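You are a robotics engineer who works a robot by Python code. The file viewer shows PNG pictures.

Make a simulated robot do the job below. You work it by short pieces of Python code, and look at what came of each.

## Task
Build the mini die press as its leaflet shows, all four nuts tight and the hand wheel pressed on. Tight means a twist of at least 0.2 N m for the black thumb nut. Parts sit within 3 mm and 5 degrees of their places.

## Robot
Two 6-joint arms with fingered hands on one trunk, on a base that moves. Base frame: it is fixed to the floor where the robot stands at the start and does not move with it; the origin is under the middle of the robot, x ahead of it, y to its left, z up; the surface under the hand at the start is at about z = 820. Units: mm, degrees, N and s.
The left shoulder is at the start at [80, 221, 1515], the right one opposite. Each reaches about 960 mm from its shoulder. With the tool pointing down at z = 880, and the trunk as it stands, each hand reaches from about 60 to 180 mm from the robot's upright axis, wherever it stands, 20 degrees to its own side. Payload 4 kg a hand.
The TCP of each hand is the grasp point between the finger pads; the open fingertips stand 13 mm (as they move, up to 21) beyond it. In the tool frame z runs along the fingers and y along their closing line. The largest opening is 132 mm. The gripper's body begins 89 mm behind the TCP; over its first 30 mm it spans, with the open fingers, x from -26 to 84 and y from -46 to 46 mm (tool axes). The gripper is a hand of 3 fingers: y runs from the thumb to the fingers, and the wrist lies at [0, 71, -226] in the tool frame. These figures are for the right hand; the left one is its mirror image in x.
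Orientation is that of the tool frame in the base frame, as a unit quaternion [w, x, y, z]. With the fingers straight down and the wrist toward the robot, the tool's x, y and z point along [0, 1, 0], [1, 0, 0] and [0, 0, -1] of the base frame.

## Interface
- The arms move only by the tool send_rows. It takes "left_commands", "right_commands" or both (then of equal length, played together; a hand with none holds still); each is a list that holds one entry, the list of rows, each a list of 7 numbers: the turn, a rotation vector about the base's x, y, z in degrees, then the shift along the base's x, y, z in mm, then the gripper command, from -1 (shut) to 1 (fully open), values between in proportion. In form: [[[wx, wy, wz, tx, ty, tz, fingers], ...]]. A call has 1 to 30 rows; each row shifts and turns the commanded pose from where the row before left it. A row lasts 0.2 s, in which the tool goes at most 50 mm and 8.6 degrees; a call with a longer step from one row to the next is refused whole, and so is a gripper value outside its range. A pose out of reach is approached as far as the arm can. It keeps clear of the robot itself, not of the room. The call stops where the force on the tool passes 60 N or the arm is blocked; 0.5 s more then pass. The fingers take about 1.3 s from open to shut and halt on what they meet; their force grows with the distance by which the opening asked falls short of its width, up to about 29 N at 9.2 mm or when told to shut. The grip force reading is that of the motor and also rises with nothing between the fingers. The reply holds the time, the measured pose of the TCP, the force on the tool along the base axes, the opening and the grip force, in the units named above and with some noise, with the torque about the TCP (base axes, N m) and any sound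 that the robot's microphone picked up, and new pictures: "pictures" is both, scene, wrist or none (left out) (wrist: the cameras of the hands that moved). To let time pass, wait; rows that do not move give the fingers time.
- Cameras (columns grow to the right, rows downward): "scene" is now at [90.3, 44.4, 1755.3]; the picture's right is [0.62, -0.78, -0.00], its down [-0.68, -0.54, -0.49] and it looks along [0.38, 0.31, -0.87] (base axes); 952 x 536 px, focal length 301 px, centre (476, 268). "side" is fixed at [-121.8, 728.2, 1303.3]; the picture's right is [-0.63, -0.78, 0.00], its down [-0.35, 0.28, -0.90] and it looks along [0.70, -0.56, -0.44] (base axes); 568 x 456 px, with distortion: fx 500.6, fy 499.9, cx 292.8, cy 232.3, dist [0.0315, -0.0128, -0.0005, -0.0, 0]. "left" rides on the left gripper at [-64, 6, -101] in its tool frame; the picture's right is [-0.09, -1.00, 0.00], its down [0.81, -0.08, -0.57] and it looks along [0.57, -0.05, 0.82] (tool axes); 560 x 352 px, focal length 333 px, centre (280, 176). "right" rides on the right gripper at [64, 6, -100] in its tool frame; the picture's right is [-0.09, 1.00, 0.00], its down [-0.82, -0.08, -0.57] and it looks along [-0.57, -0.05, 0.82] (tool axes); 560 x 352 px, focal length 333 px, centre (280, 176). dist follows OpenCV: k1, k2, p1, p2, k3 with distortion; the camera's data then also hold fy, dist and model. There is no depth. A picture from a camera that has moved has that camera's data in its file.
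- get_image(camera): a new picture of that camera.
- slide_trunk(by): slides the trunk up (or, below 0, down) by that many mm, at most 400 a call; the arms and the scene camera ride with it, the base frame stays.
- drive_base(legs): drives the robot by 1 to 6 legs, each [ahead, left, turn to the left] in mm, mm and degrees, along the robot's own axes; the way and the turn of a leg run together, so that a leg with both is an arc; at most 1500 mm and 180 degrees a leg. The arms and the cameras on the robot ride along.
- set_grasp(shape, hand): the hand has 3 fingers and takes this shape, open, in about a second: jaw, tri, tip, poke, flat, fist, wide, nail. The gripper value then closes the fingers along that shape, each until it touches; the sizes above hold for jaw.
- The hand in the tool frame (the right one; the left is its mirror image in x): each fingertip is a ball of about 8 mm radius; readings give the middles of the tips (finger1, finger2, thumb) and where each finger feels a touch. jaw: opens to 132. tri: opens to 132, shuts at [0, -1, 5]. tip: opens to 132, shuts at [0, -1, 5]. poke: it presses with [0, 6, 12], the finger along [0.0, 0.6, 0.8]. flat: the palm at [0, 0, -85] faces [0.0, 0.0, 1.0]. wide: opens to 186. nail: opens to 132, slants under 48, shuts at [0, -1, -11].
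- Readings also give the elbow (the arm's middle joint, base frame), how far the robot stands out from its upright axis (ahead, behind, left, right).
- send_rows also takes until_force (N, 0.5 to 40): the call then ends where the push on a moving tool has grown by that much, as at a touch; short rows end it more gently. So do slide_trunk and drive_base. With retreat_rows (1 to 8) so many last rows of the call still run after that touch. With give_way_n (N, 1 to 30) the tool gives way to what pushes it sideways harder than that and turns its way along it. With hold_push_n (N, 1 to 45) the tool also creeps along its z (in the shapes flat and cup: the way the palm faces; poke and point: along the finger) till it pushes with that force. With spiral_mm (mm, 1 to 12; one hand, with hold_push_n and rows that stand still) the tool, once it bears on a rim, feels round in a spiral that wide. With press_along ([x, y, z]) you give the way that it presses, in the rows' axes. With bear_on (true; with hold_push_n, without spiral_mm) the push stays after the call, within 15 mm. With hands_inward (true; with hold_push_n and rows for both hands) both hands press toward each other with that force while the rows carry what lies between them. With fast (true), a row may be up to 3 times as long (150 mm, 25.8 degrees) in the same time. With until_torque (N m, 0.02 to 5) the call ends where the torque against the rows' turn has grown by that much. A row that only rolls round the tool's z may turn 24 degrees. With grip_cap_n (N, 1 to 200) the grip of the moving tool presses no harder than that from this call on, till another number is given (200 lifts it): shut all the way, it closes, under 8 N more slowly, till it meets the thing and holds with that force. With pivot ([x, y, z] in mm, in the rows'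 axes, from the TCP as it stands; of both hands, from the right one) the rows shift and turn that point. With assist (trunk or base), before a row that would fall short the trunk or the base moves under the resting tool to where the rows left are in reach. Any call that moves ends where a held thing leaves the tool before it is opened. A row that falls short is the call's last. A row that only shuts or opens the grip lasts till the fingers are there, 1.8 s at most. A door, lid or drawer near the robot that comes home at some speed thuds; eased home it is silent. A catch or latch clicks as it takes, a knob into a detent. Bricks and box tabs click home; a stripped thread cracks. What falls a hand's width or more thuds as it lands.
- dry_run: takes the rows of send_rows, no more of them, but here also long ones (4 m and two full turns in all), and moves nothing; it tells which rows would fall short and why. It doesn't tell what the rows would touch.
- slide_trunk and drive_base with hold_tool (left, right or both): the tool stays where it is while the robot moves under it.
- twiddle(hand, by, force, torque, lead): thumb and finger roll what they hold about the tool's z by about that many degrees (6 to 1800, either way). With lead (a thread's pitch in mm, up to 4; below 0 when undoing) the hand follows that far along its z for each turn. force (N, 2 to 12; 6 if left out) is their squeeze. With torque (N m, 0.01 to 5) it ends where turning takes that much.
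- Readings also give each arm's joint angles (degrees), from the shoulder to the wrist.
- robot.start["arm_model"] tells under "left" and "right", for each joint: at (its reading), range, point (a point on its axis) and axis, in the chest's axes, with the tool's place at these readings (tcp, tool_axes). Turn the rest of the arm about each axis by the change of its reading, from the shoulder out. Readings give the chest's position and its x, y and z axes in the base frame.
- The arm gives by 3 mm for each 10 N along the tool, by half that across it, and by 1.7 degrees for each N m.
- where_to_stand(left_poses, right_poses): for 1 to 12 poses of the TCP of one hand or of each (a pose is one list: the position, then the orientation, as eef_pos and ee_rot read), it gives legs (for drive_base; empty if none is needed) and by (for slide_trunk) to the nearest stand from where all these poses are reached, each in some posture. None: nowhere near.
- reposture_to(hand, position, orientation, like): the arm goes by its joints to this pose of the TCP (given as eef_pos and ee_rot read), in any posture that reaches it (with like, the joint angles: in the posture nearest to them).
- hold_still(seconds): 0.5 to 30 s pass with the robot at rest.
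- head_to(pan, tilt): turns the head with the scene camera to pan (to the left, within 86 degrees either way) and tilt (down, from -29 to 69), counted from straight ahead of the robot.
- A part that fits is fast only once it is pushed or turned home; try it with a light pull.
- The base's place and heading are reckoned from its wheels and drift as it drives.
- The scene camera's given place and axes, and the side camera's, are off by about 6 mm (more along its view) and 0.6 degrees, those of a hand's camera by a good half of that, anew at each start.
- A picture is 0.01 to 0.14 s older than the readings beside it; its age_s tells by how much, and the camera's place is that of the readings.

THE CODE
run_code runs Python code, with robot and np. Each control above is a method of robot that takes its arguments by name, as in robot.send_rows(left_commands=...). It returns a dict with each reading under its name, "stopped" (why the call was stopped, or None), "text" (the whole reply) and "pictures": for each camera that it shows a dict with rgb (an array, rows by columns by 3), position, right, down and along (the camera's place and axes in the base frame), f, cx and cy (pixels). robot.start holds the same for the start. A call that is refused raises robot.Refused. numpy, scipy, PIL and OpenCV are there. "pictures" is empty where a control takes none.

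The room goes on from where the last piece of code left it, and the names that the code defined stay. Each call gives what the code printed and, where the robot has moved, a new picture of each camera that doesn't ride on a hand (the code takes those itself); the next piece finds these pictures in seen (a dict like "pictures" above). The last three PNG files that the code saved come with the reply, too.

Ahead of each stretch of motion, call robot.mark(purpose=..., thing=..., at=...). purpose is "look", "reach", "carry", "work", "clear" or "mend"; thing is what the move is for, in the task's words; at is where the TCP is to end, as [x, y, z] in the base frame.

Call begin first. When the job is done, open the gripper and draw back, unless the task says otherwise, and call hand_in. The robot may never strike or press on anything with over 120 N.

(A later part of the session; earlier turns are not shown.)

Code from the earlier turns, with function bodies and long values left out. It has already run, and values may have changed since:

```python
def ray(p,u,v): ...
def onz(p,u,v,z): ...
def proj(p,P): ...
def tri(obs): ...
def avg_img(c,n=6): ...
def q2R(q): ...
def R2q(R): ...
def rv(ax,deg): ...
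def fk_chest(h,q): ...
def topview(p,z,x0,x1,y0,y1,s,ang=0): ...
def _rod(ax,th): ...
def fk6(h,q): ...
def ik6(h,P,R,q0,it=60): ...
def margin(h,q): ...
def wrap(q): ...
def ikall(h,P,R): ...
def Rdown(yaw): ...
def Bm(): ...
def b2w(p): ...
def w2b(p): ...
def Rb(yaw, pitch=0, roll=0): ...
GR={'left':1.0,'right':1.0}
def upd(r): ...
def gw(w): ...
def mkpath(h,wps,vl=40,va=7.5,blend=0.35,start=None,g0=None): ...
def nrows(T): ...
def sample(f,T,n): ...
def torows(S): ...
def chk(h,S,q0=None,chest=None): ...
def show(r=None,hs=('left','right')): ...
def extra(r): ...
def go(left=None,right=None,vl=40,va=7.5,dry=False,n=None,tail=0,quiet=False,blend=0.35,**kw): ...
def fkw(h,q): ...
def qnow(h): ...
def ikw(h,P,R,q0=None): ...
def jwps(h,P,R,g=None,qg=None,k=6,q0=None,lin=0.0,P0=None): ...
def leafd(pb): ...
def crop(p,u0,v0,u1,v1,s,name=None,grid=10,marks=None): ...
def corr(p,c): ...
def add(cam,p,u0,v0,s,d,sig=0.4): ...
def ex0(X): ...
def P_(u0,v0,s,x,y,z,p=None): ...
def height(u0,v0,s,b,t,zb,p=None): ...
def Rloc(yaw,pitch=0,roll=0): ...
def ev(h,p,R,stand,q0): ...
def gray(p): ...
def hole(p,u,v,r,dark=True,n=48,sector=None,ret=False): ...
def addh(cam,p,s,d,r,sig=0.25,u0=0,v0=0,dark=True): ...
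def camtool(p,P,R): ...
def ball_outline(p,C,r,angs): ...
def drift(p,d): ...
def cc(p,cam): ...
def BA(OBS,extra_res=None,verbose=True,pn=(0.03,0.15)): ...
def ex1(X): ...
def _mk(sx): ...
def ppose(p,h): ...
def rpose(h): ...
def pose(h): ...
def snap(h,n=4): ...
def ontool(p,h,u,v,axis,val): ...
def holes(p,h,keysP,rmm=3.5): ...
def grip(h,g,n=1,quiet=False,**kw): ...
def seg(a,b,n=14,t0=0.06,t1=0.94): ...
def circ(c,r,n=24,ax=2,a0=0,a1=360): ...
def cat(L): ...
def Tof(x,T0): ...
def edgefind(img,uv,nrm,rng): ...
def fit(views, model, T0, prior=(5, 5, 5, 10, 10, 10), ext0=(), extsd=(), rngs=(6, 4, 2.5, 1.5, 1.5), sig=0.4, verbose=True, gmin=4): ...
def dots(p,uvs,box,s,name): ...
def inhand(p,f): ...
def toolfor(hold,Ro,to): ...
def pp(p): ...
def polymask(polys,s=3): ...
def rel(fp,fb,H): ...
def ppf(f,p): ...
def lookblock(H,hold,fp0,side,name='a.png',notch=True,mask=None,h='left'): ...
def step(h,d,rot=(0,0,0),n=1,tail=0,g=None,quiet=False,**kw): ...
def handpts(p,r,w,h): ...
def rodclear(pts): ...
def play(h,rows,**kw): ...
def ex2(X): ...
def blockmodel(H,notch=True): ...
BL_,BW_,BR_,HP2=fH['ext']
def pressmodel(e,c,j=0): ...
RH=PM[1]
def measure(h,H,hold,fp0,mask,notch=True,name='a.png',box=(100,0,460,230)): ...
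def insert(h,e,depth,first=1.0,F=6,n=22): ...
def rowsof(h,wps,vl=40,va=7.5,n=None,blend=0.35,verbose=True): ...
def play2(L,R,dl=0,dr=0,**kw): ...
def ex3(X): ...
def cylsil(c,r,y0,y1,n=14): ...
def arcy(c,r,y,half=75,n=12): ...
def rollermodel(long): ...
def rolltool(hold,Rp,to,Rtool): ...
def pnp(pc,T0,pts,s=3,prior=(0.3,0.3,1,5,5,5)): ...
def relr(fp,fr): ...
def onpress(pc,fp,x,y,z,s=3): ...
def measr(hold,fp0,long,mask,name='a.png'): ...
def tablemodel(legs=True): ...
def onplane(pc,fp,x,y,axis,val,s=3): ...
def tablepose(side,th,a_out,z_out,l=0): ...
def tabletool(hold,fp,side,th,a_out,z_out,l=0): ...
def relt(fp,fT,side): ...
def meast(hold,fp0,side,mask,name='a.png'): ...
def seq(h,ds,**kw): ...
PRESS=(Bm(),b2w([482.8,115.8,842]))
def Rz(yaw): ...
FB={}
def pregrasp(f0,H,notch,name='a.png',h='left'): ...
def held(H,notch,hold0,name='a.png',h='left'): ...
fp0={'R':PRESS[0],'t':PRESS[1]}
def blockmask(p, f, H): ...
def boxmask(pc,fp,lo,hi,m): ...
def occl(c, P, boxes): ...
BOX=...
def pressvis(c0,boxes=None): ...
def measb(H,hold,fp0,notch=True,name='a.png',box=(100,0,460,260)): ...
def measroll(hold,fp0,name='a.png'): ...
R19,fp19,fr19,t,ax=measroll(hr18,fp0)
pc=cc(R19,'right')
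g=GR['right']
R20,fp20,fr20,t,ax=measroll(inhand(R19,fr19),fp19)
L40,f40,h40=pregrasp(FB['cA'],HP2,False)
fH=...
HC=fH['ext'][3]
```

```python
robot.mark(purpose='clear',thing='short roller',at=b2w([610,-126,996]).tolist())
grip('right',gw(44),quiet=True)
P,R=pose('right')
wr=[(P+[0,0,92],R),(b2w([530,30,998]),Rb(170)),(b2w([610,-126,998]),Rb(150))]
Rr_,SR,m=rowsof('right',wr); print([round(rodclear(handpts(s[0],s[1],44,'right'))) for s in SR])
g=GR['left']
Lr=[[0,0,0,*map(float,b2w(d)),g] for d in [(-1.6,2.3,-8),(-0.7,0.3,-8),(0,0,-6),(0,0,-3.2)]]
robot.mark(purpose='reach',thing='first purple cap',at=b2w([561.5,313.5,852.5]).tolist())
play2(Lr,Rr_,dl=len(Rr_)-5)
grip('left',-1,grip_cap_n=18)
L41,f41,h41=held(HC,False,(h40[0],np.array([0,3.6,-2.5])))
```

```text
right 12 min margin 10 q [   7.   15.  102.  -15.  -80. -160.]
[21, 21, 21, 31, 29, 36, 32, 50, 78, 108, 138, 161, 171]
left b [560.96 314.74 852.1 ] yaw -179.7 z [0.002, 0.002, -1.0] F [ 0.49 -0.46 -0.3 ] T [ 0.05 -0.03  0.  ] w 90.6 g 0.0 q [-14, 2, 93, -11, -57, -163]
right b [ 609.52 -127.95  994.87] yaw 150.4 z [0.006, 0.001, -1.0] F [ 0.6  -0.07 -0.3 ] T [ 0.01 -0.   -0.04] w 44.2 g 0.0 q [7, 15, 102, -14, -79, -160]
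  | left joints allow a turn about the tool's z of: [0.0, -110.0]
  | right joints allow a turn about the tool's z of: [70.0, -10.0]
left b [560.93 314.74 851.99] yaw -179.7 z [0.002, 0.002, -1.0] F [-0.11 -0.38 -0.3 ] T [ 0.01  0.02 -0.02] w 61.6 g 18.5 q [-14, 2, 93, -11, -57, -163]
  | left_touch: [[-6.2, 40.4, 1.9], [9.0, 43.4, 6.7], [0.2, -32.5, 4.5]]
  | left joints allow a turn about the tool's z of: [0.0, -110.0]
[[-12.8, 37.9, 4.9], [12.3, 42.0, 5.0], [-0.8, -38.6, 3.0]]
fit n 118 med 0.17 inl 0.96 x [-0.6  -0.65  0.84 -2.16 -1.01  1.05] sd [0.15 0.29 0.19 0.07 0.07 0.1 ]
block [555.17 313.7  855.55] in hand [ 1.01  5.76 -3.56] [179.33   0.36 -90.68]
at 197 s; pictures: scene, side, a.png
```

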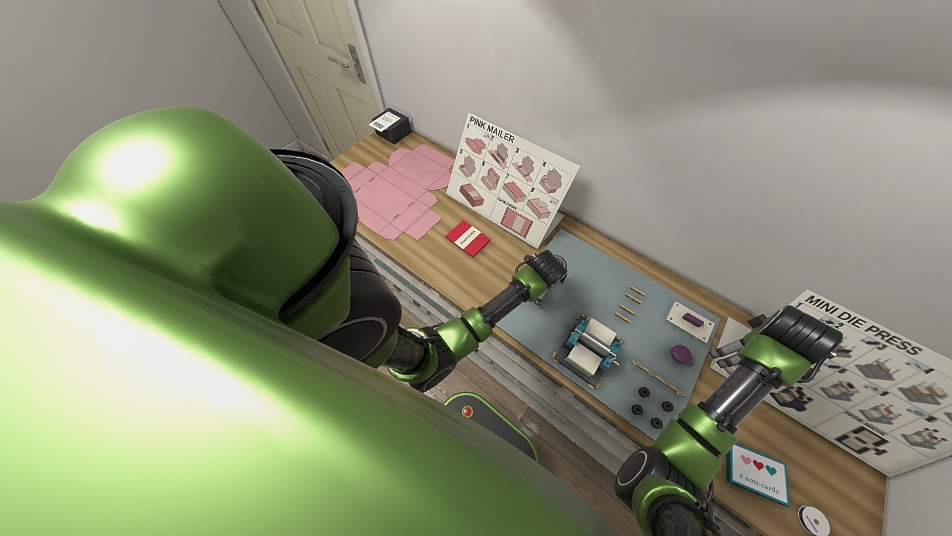

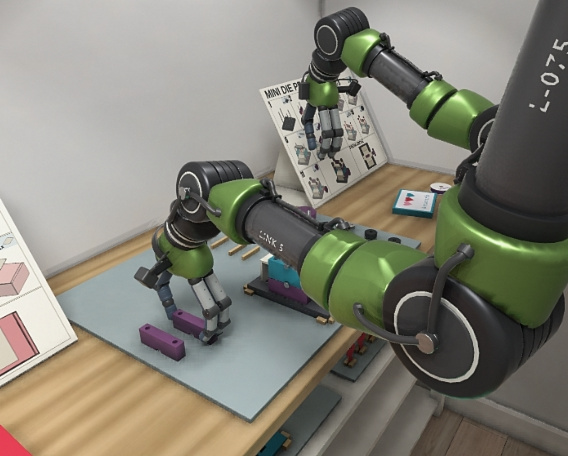

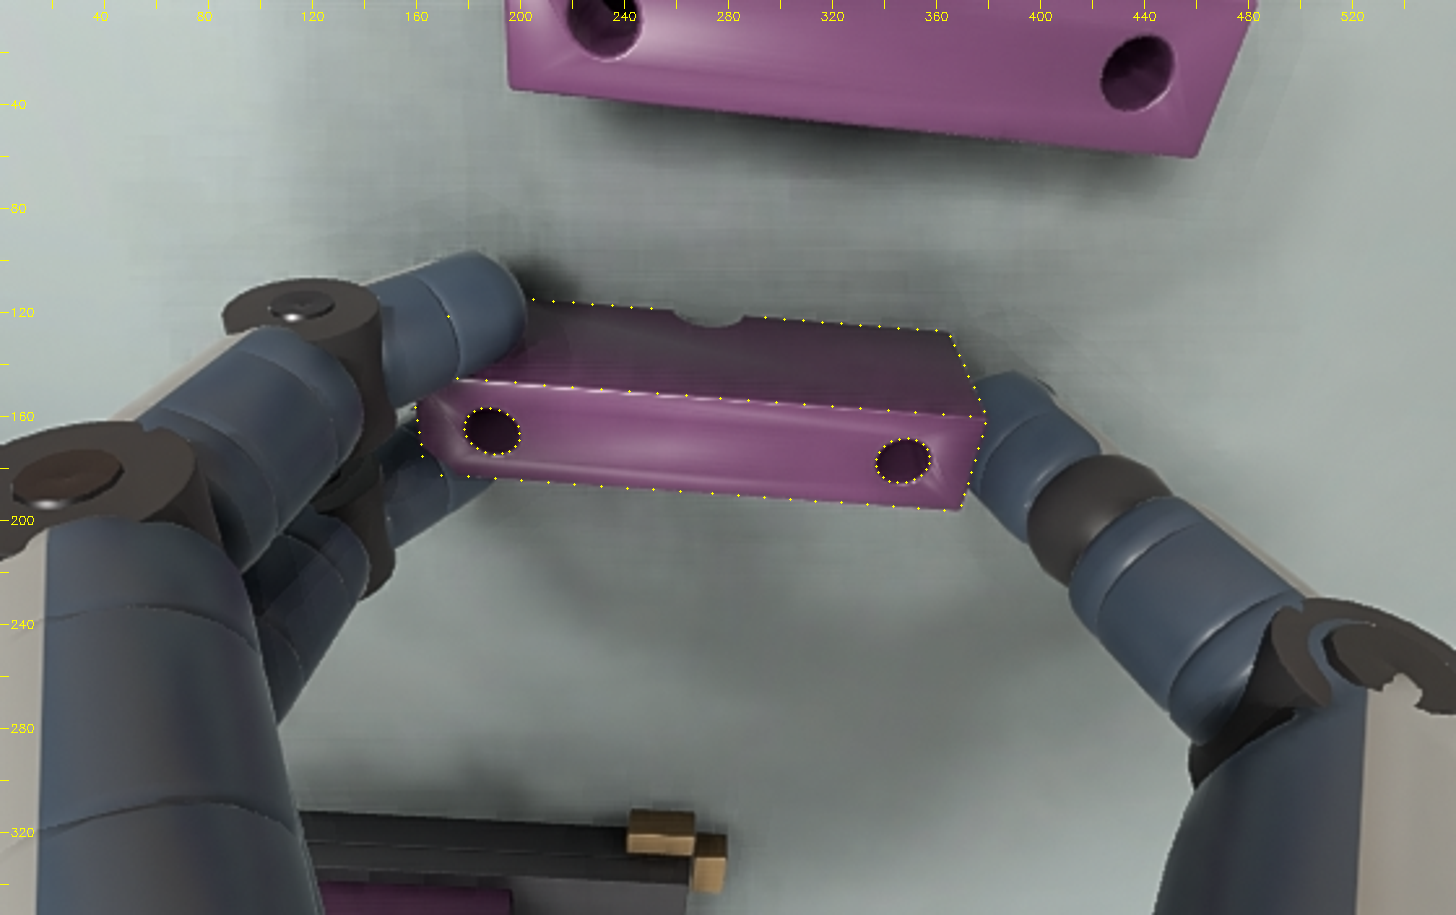

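```python
BOX.append(((-14.5,-41,45),(14.5,41,74.5))); BOX.append(((-5.5,-60,54),(5.5,60,65.5)))
Pt,Rt=toolfor(h41,PRESS[0],pp([0,-49,RH+HC+9]))
robot.mark(purpose='carry',thing='first purple cap',at=toolfor(h41,PRESS[0],pp([0,-49,59.7+HC]))[0].tolist())
P,R=pose('left')
wp=[(P+[0,0,40],R),(b2w([535,255,995]),Rt),(Pt+b2w([8,55,12]),Rt),(Pt,Rt)]
rows,S,m=rowsof('left',wp,vl=38); print([w2b(s[0]).round().tolist() for s in S])
go(left=wp,vl=38,tail=1)
L42,fp42,fb42,bot,rot=measb(HC,h41,fp0,notch=False,box=(100,0,460,260))
```

```text
left 12 min margin 8 q [ -47.   16.   98.  -28.  -85. -139.]
[[561.0, 315.0, 852.0], [561.0, 315.0, 867.0], [559.0, 310.0, 900.0], [552.0, 294.0, 928.0], [545.0, 277.0, 957.0], [537.0, 258.0, 981.0], [528.0, 232.0, 993.0], [519.0, 200.0, 995.0], [510.0, 168.0, 995.0], [500.0, 135.0, 995.0], [494.0, 102.0, 991.0], [490.0, 78.0, 985.0], [489.0, 68.0, 983.0]]
left b [487.71  63.7  982.25] yaw 179.4 z [-0.008, 0.01, -1.0] F [ 0.84  0.38 -0.7 ] T [ 0.01 -0.    0.  ] w 61.7 g 18.6 q [-47, 16, 98, -28, -85, -138]
  | left_touch: [[-6.2, 40.3, 2.4], [8.8, 42.9, 6.9], [-0.6, -31.4, 3.1]]
  | left joints allow a turn about the tool's z of: [30.0, -50.0]
fit n 119 med 0.21 inl 0.86 x [ 0.63  0.02 -0.09  0.04 -0.08  0.06] sd [0.19 0.26 0.19 0.07 0.08 0.11]
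fit n 60 med 0.23 inl 0.85 x [-0.23  0.01  0.07  0.05 -0.38  0.04] sd [0.13 0.09 0.16 0.2  0.22 0.35]
press [482.85 115.42 842.04]
rel top [ -0.94 -53.36 143.66] bottom [ -1.   -53.03 118.1 ] rot [ 0.74  0.12 -0.07]
at 200 s; pictures: scene, side, a.png
```

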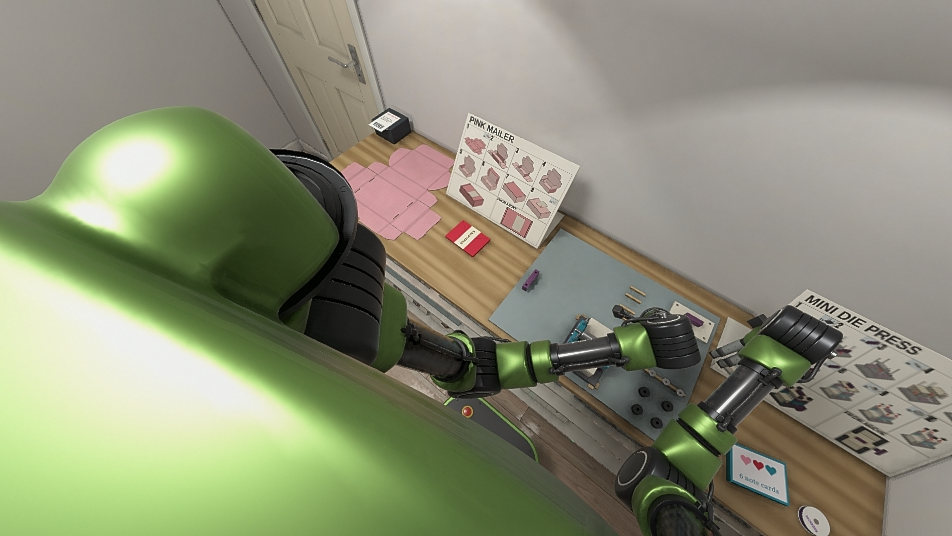

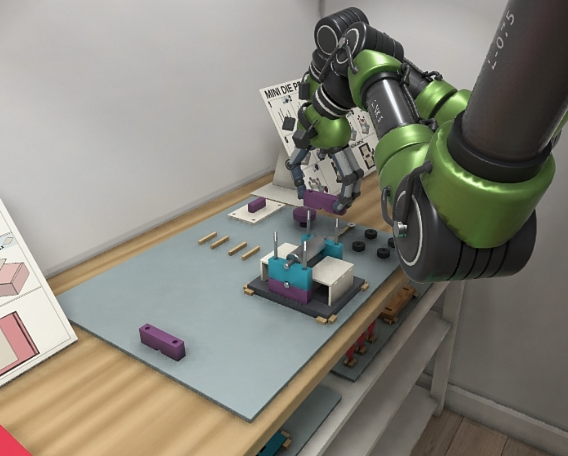

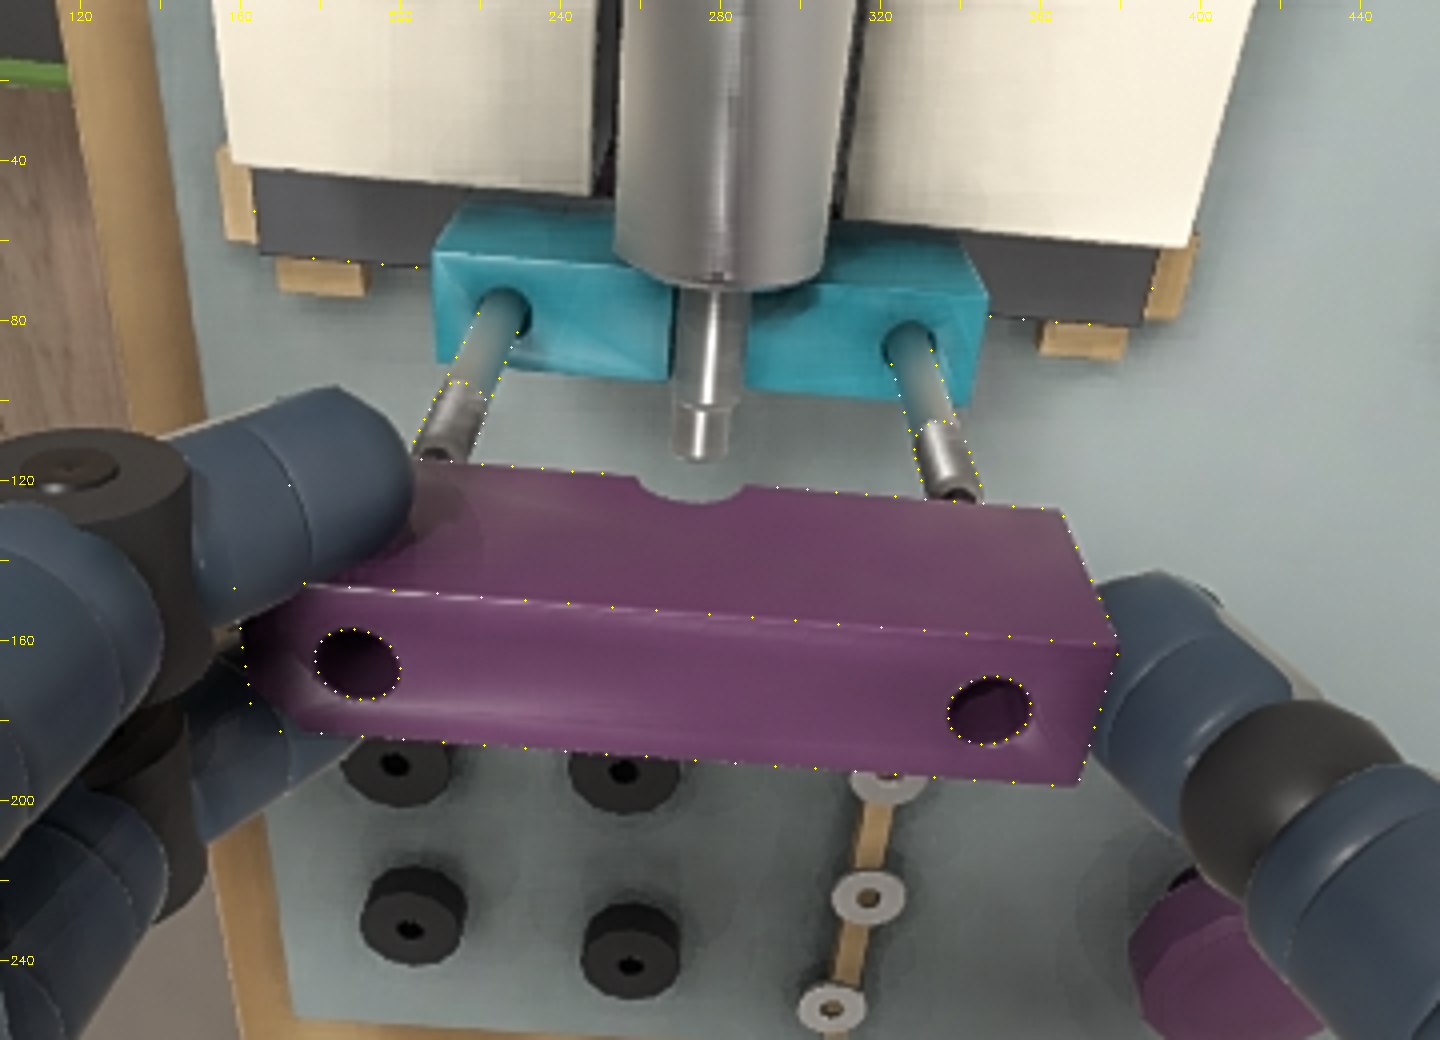

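```python
g=GR['left']
r=play('left',[[*map(float,b2w([-0.5,0,0])),*map(float,b2w([1.0,4.4,-2.5])),g],[0,0,0,0,0,-1.5,g],[0,0,0,0,0,0,g]])
L43,fp43,fb43,bot,rot=measb(HC,inhand(L42,fb42),fp42,notch=False)
e=np.array([0,-49])-bot[:2]; print(e)
if np.abs(e).max()<1.7:
    r=insert('left',e,bot[2]-59.7+3.5,first=1.0,F=8,n=13)
    p=snap('left'); crop(p,0,0,560,352,2.6,'b.png')
```

```text
fit n 119 med 0.19 inl 0.87 x [-0.09  0.01  0.02  0.01  0.01  0.04] sd [0.16 0.25 0.17 0.06 0.07 0.1 ]
fit n 38 med 0.28 inl 0.74 x [-0.11 -0.02  0.01 -0.35 -0.11  0.26] sd [0.11 0.17 0.13 0.23 0.21 0.43]
press [482.5  115.31 842.3 ]
rel top [ -0.28 -47.36 139.9 ] bottom [ -0.2  -47.16 114.33] rot [ 0.47 -0.19 -0.1 ]
[ 0.2  -1.84]
at 201 s; pictures: scene, side, a.png
```

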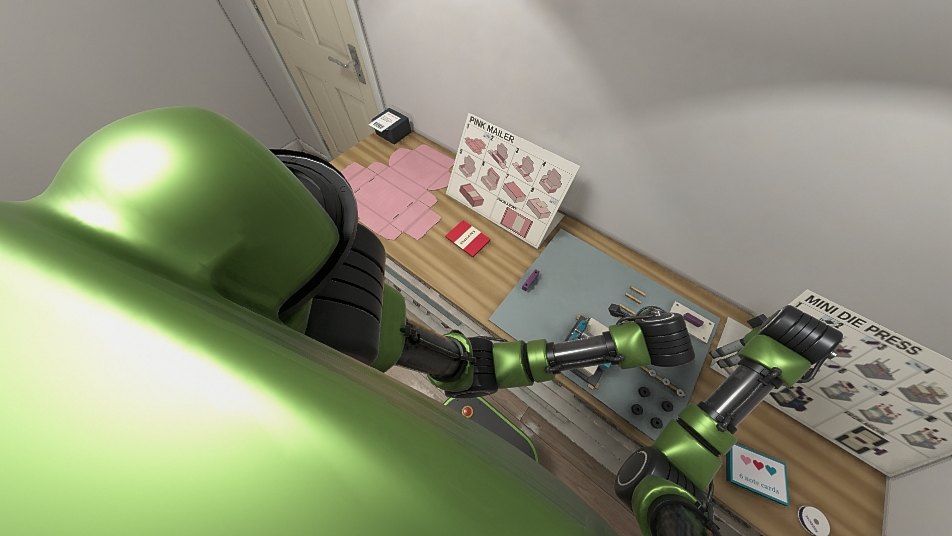

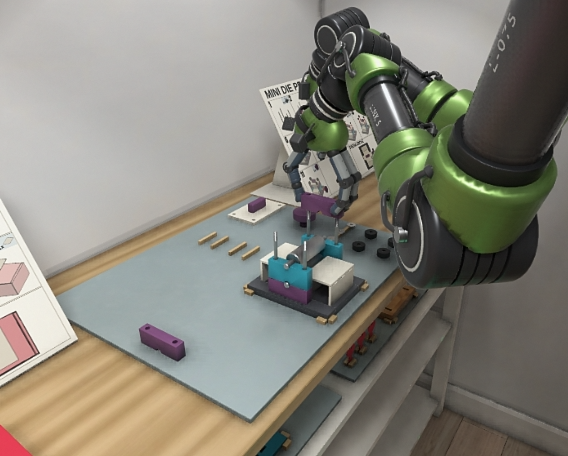

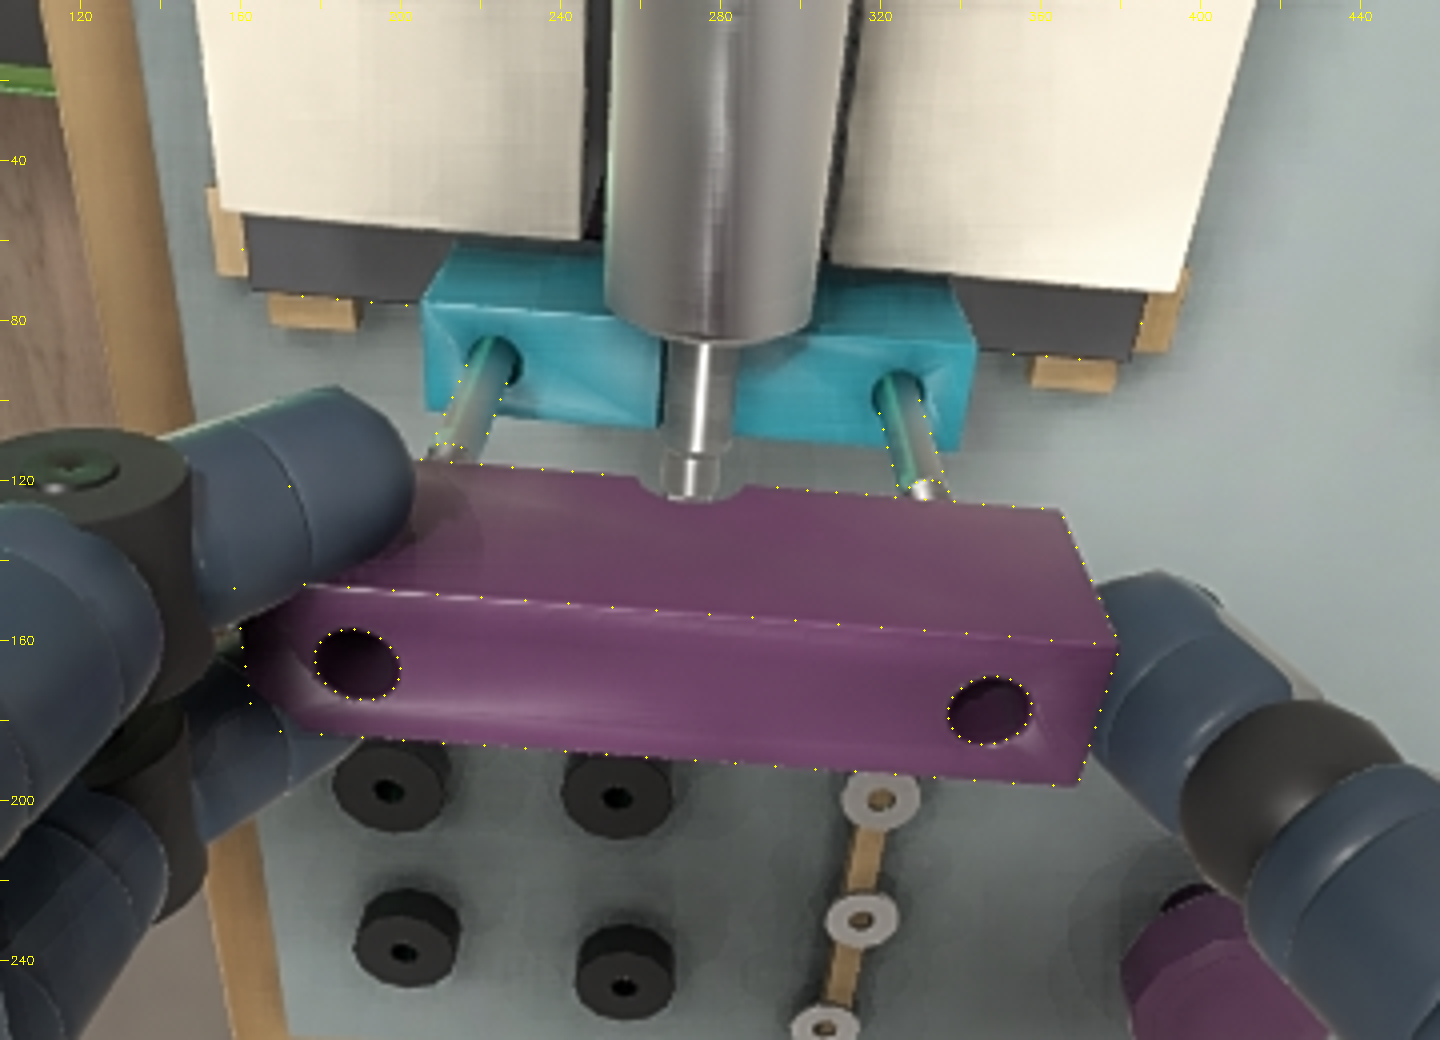

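```python
r=insert('left',(0.2,-1.7),bot[2]-59.7+3.5,first=1.0,F=8,n=13)
p=snap('left'); crop(p,0,0,560,352,2.6,'a.png')
```

```text
STOPPED: stopped in row 7 (left hand): the force on the tool changed by as much as was asked; the commanded pose now lies on the row's line, as far along as the tool got
left b [489.32  68.86 973.85] yaw 179.4 z [-0.004, 0.005, -1.0] F [ 0.45 -0.24 -0.6 ] T [-0.02  0.01  0.04] w 61.7 g 18.2 q [-47, 15, 98, -28, -84, -138]
  | left_touch: [[-5.9, 38.8, 1.9], [9.2, 43.8, 7.7], [0.4, -31.8, 2.6]]
  | left joints allow a turn about the tool's z of: [30.0, -60.0]
  | stopped in row 7 (left hand): the force on the tool changed by as much as was asked; the commanded pose now lies on the row's line, as far along as the tool got
at 203 s; pictures: scene, side, a.png
```

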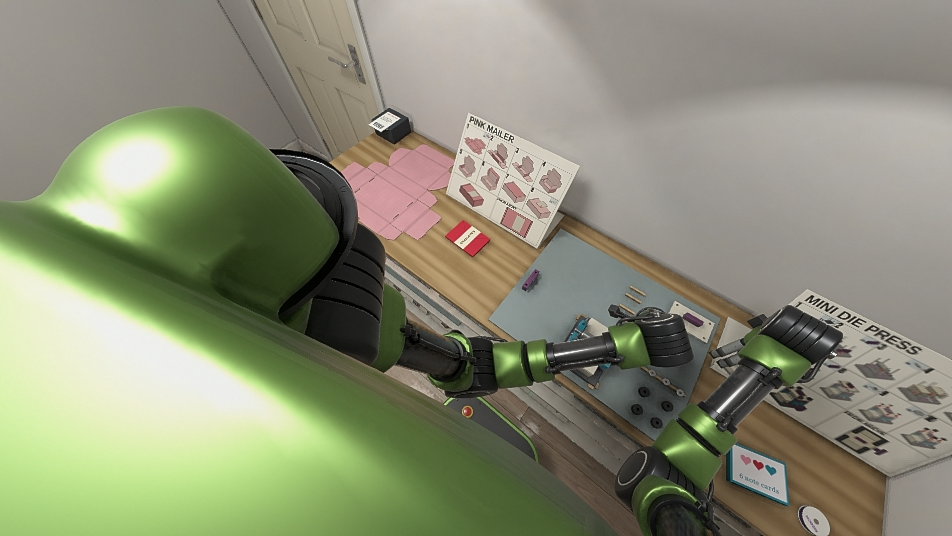

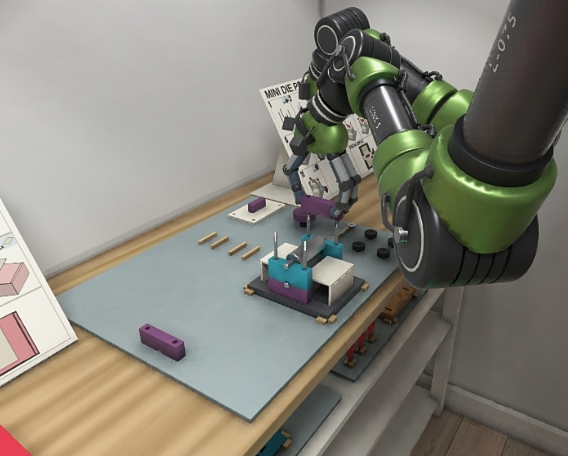

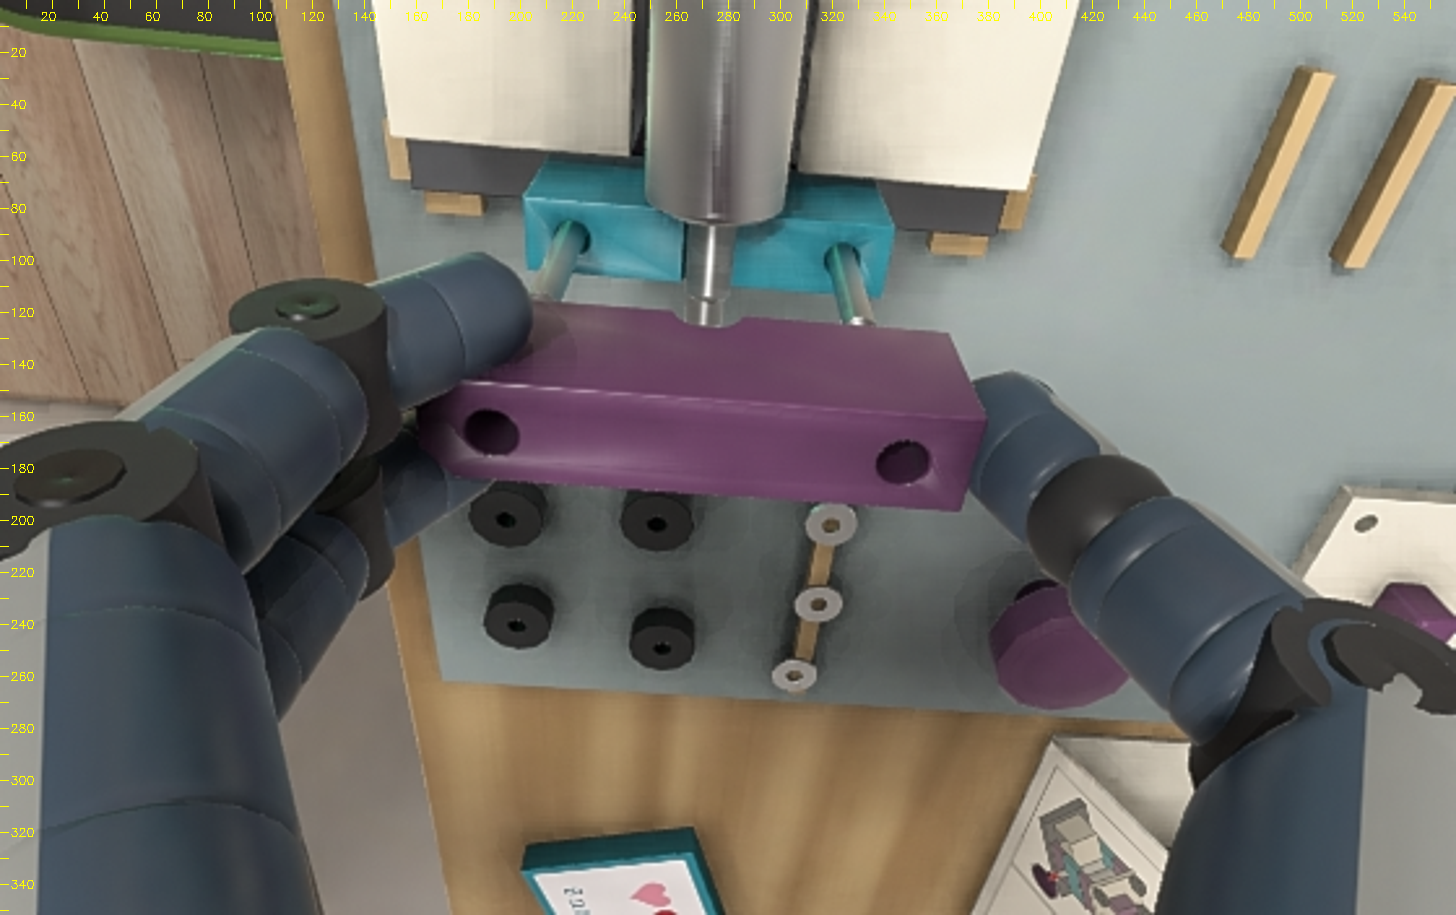

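```python
L44,fp44,fb44,bot,rot=measb(HC,inhand(L43,fb43),fp43,notch=False,box=(140,20,420,200))
print(w2b(L43['P']),w2b(L44['P']),w2b(rpose('left')[0]))
```

```text
fit n 119 med 0.21 inl 0.9 x [-0.32  0.26 -0.09 -0.02  0.06  0.22] sd [0.16 0.25 0.17 0.06 0.08 0.12]
fit n 36 med 0.25 inl 0.92 x [0.15 0.03 0.09 0.02 0.49 0.06] sd [0.11 0.12 0.13 0.18 0.2  0.44]
press [482.52 115.81 842.36]
rel top [  0.86 -48.4  135.24] bottom [  0.8  -48.38 109.67] rot [ 0.04  0.13 -0.19]
[487.99  69.81 978.8 ] [489.32  68.86 973.85] [489.04  71.2  974.4 ]
at 203 s; pictures: a.png
```

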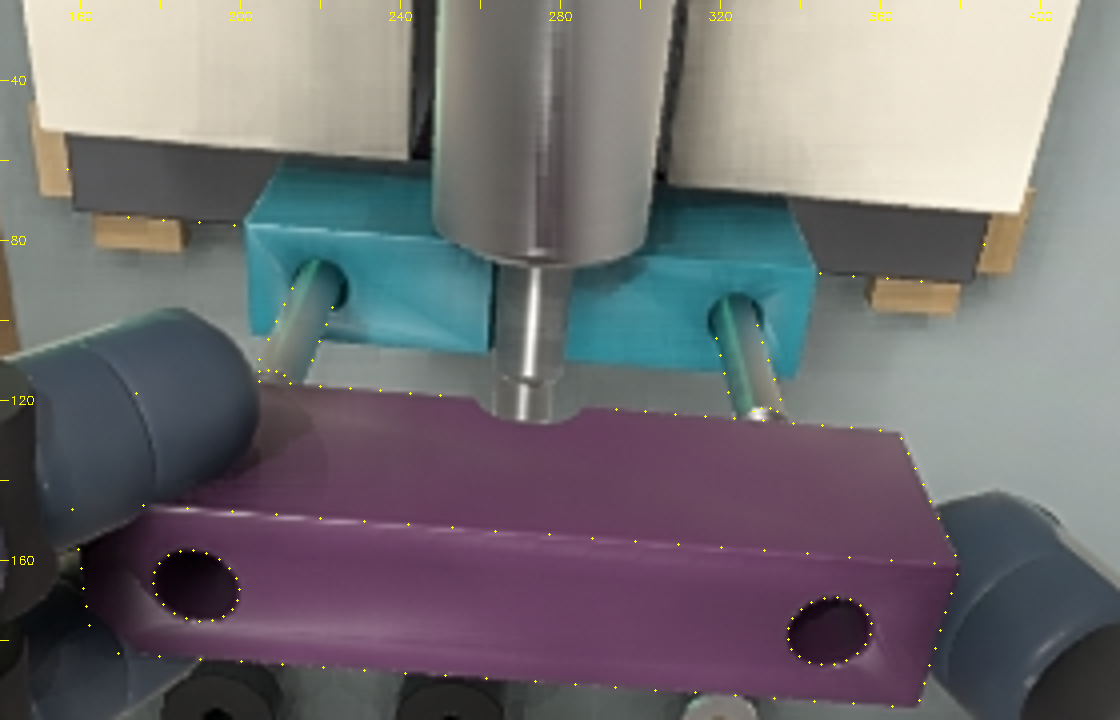

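```python
g=GR['left']
rows=[[0,0,0,*map(float,b2w([-1.0,-0.8,0])),g]]+[[0,0,0,0,0,-1.2,g]]*3+[[0,0,0,0,0,-3.55,g]]*14
r=play('left',rows,until_force=8); show(r,['left']); extra(r)
p=snap('left'); crop(p,0,0,560,352,2.6,'a.png')
```

```text
STOPPED: stopped in row 10 (left hand): the force on the tool changed by as much as was asked; the commanded pose now lies on the row's line, as far along as the tool got
left b [488.39  69.45 959.24] yaw 179.5 z [-0.004, 0.002, -1.0] F [ 0.52 -1.09  0.6 ] T [-0.03  0.04  0.09] w 61.4 g 18.3 q [-47, 15, 96, -28, -82, -137]
  | left_touch: [[-5.1, 38.7, 2.3], [9.8, 42.7, 8.0], [0.3, -31.8, 2.4]]
  | left joints allow a turn about the tool's z of: [30.0, -60.0]
  | stopped in row 10 (left hand): the force on the tool changed by as much as was asked; the commanded pose now lies on the row's line, as far along as the tool got
at 205 s; pictures: scene, side, a.png
```

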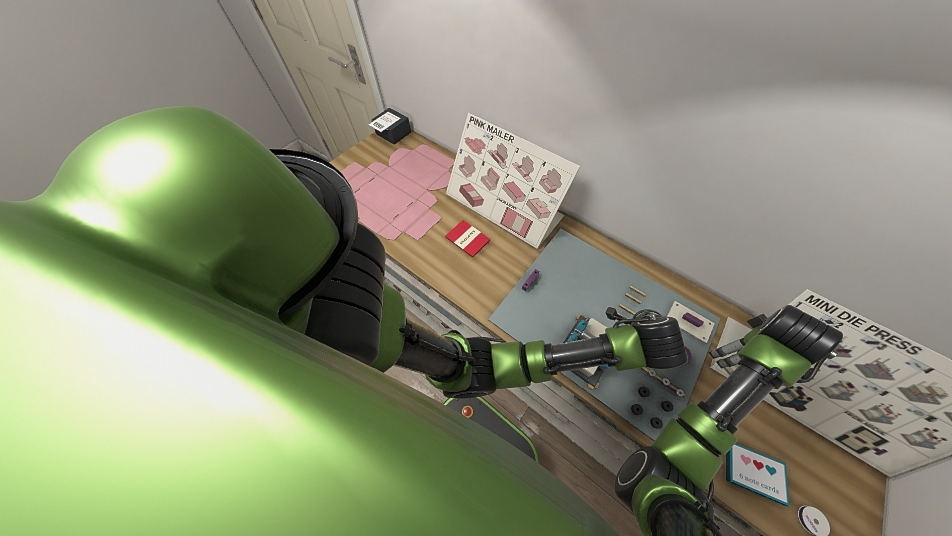

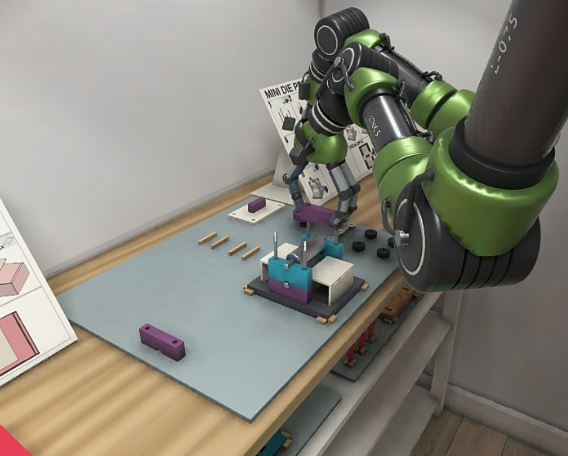

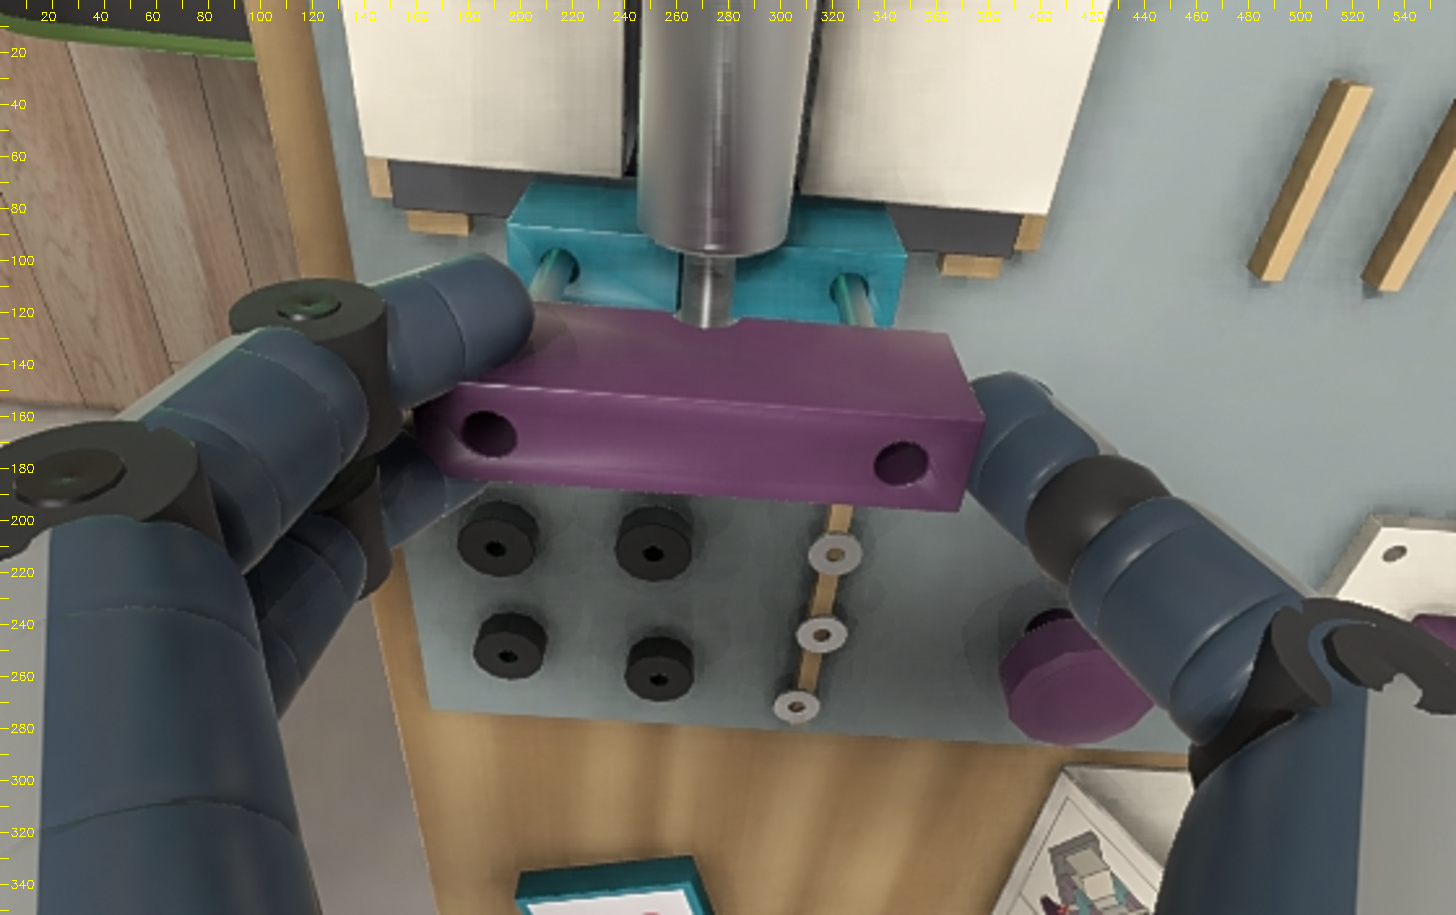

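```python
g=GR['left']
rows=[[0,0,0,*map(float,b2w([0.1,-1.1,0])),g]]+[[0,0,0,0,0,-1.2,g]]*2+[[0,0,0,0,0,-3.6,g]]*10
r=play('left',rows,until_force=8); show(r,['left']); extra(r)
p=snap('left'); crop(p,0,0,560,352,2.6,'a.png')
```

```text
STOPPED: stopped in row 13 (left hand): the force on the tool changed by as much as was asked; the commanded pose now lies on the row's line, as far along as the tool got
left b [489.91  69.7  925.2 ] yaw 179.5 z [-0.003, 0.004, -1.0] F [ 0.18 -0.47  0.6 ] T [-0.    0.03 -0.02] w 60.8 g 17.8 q [-47, 14, 91, -29, -77, -134]
  | left_touch: [[-5.9, 38.0, 1.1], [9.5, 43.1, 7.5], [0.1, -32.6, 3.0]]
  | left joints allow a turn about the tool's z of: [30.0, -70.0]
  | stopped in row 13 (left hand): the force on the tool changed by as much as was asked; the commanded pose now lies on the row's line, as far along as the tool got
at 209 s; pictures: scene, side, a.png
```

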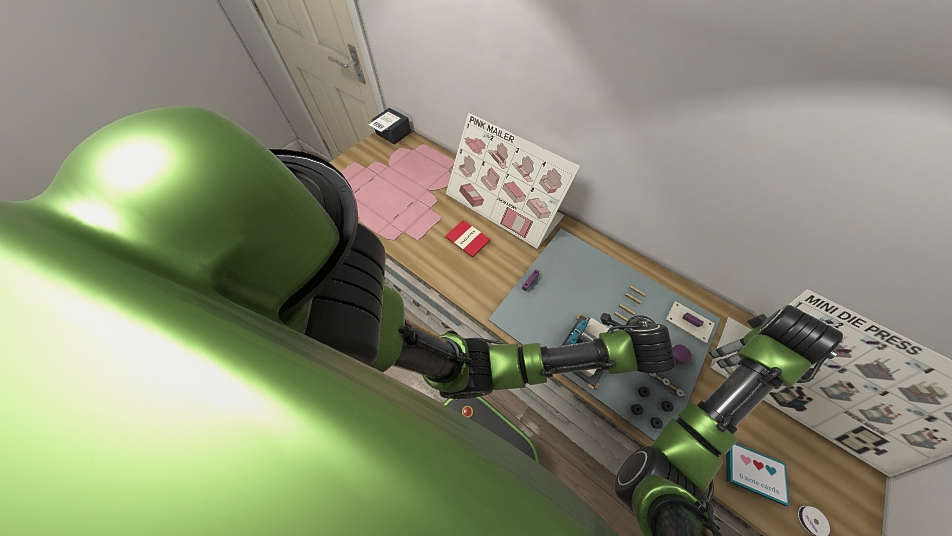

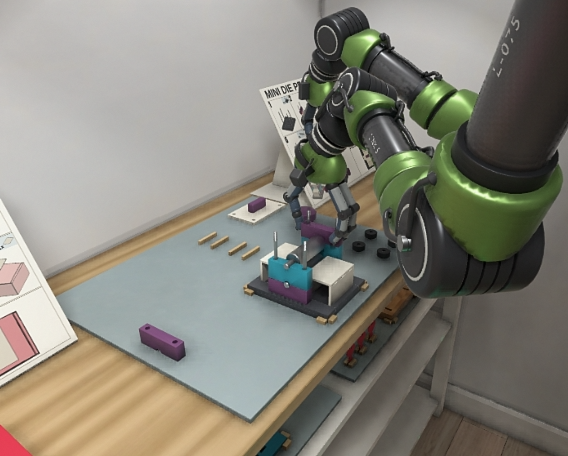

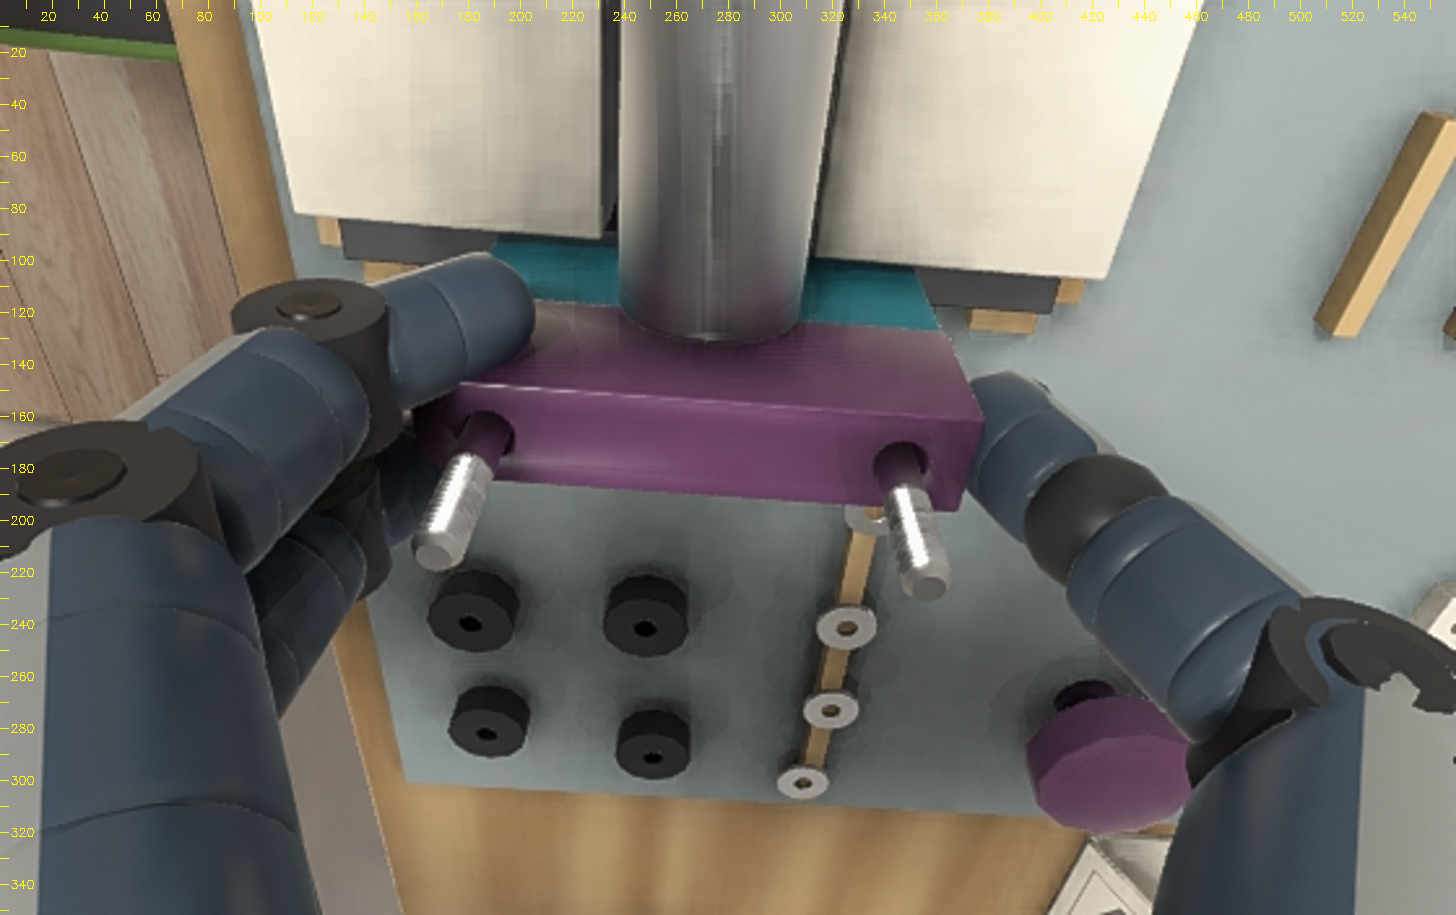

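```python
robot.mark(purpose='clear',thing='first purple cap',at=b2w([489,69,985]).tolist())
grip('left',gw(92),quiet=True)
P,R=pose('left')
RB=Rb(182.7,1.5)
cB=FB['cB']['t']; near=cB+b2w([-37.8,0,0]); PBg=near-RB@[0,41.2,-2.5]; print(w2b(PBg))
robot.mark(purpose='reach',thing='second purple cap',at=PBg.tolist())
wp=[(P+[0,0,62],Rb(180)),(b2w([520,200,988]),Rb(181)),(b2w([562,335,945]),RB),(PBg+[0,0,50],RB),(PBg+[0,0,26],RB)]
rows,S,m=rowsof('left',wp); print(chk('left',S)[0]); print([round(rodclear(handpts(s[0],s[1],92,'left'))) for s in S])
print(robot.dry_run(left_commands=[rows+[[0,0,0,0,0,-26,rows[-1][6]]]])['text'][:400])
if m>=1:
    go(left=wp,tail=1)
    L45,f45,h45=pregrasp(FB['cB'],HC,False)
```

```text
[571.82 366.48 852.29]
left 13 min margin 3 q [  -6.    2.   98.   -7.  -59. -169.]
[38, 36, 31, 30, 28, 24, 20, 17, 14, 10, 6, 4, 3, 3]
[9, 9, 14, 23, 23, 18, 26, 53, 82, 113, 143, 165, 174, 174]
every row is in reach
left fingertips at the last pose, as now bent (base frame): [[389.0, 505.0, 847.0], [397.0, 482.0, 847.0], [497.0, 529.0, 851.0]]
left b [569.77 365.27 878.67] yaw -177.6 z [0.024, -0.008, -1.0] F [-0.22 -0.04  0.9 ] T [ 0.02 -0.04 -0.04] w 90.2 g 0.1 q [-6, 2, 98, -7, -59, -169]
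  | left joints allow a turn about the tool's z of: [0.0, -110.0]
fit n 132 med 0.17 inl 0.98 x [-0.22  0.21 -0.11 -0.33  0.87  1.19] sd [0.15 0.23 0.13 0.06 0.07 0.13]
block [568.09 365.41 854.9 ] in hand [-0.42  2.25 23.72] [-179.77   -1.6   -87.7 ]
at 214 s; pictures: scene, side, a.png
```

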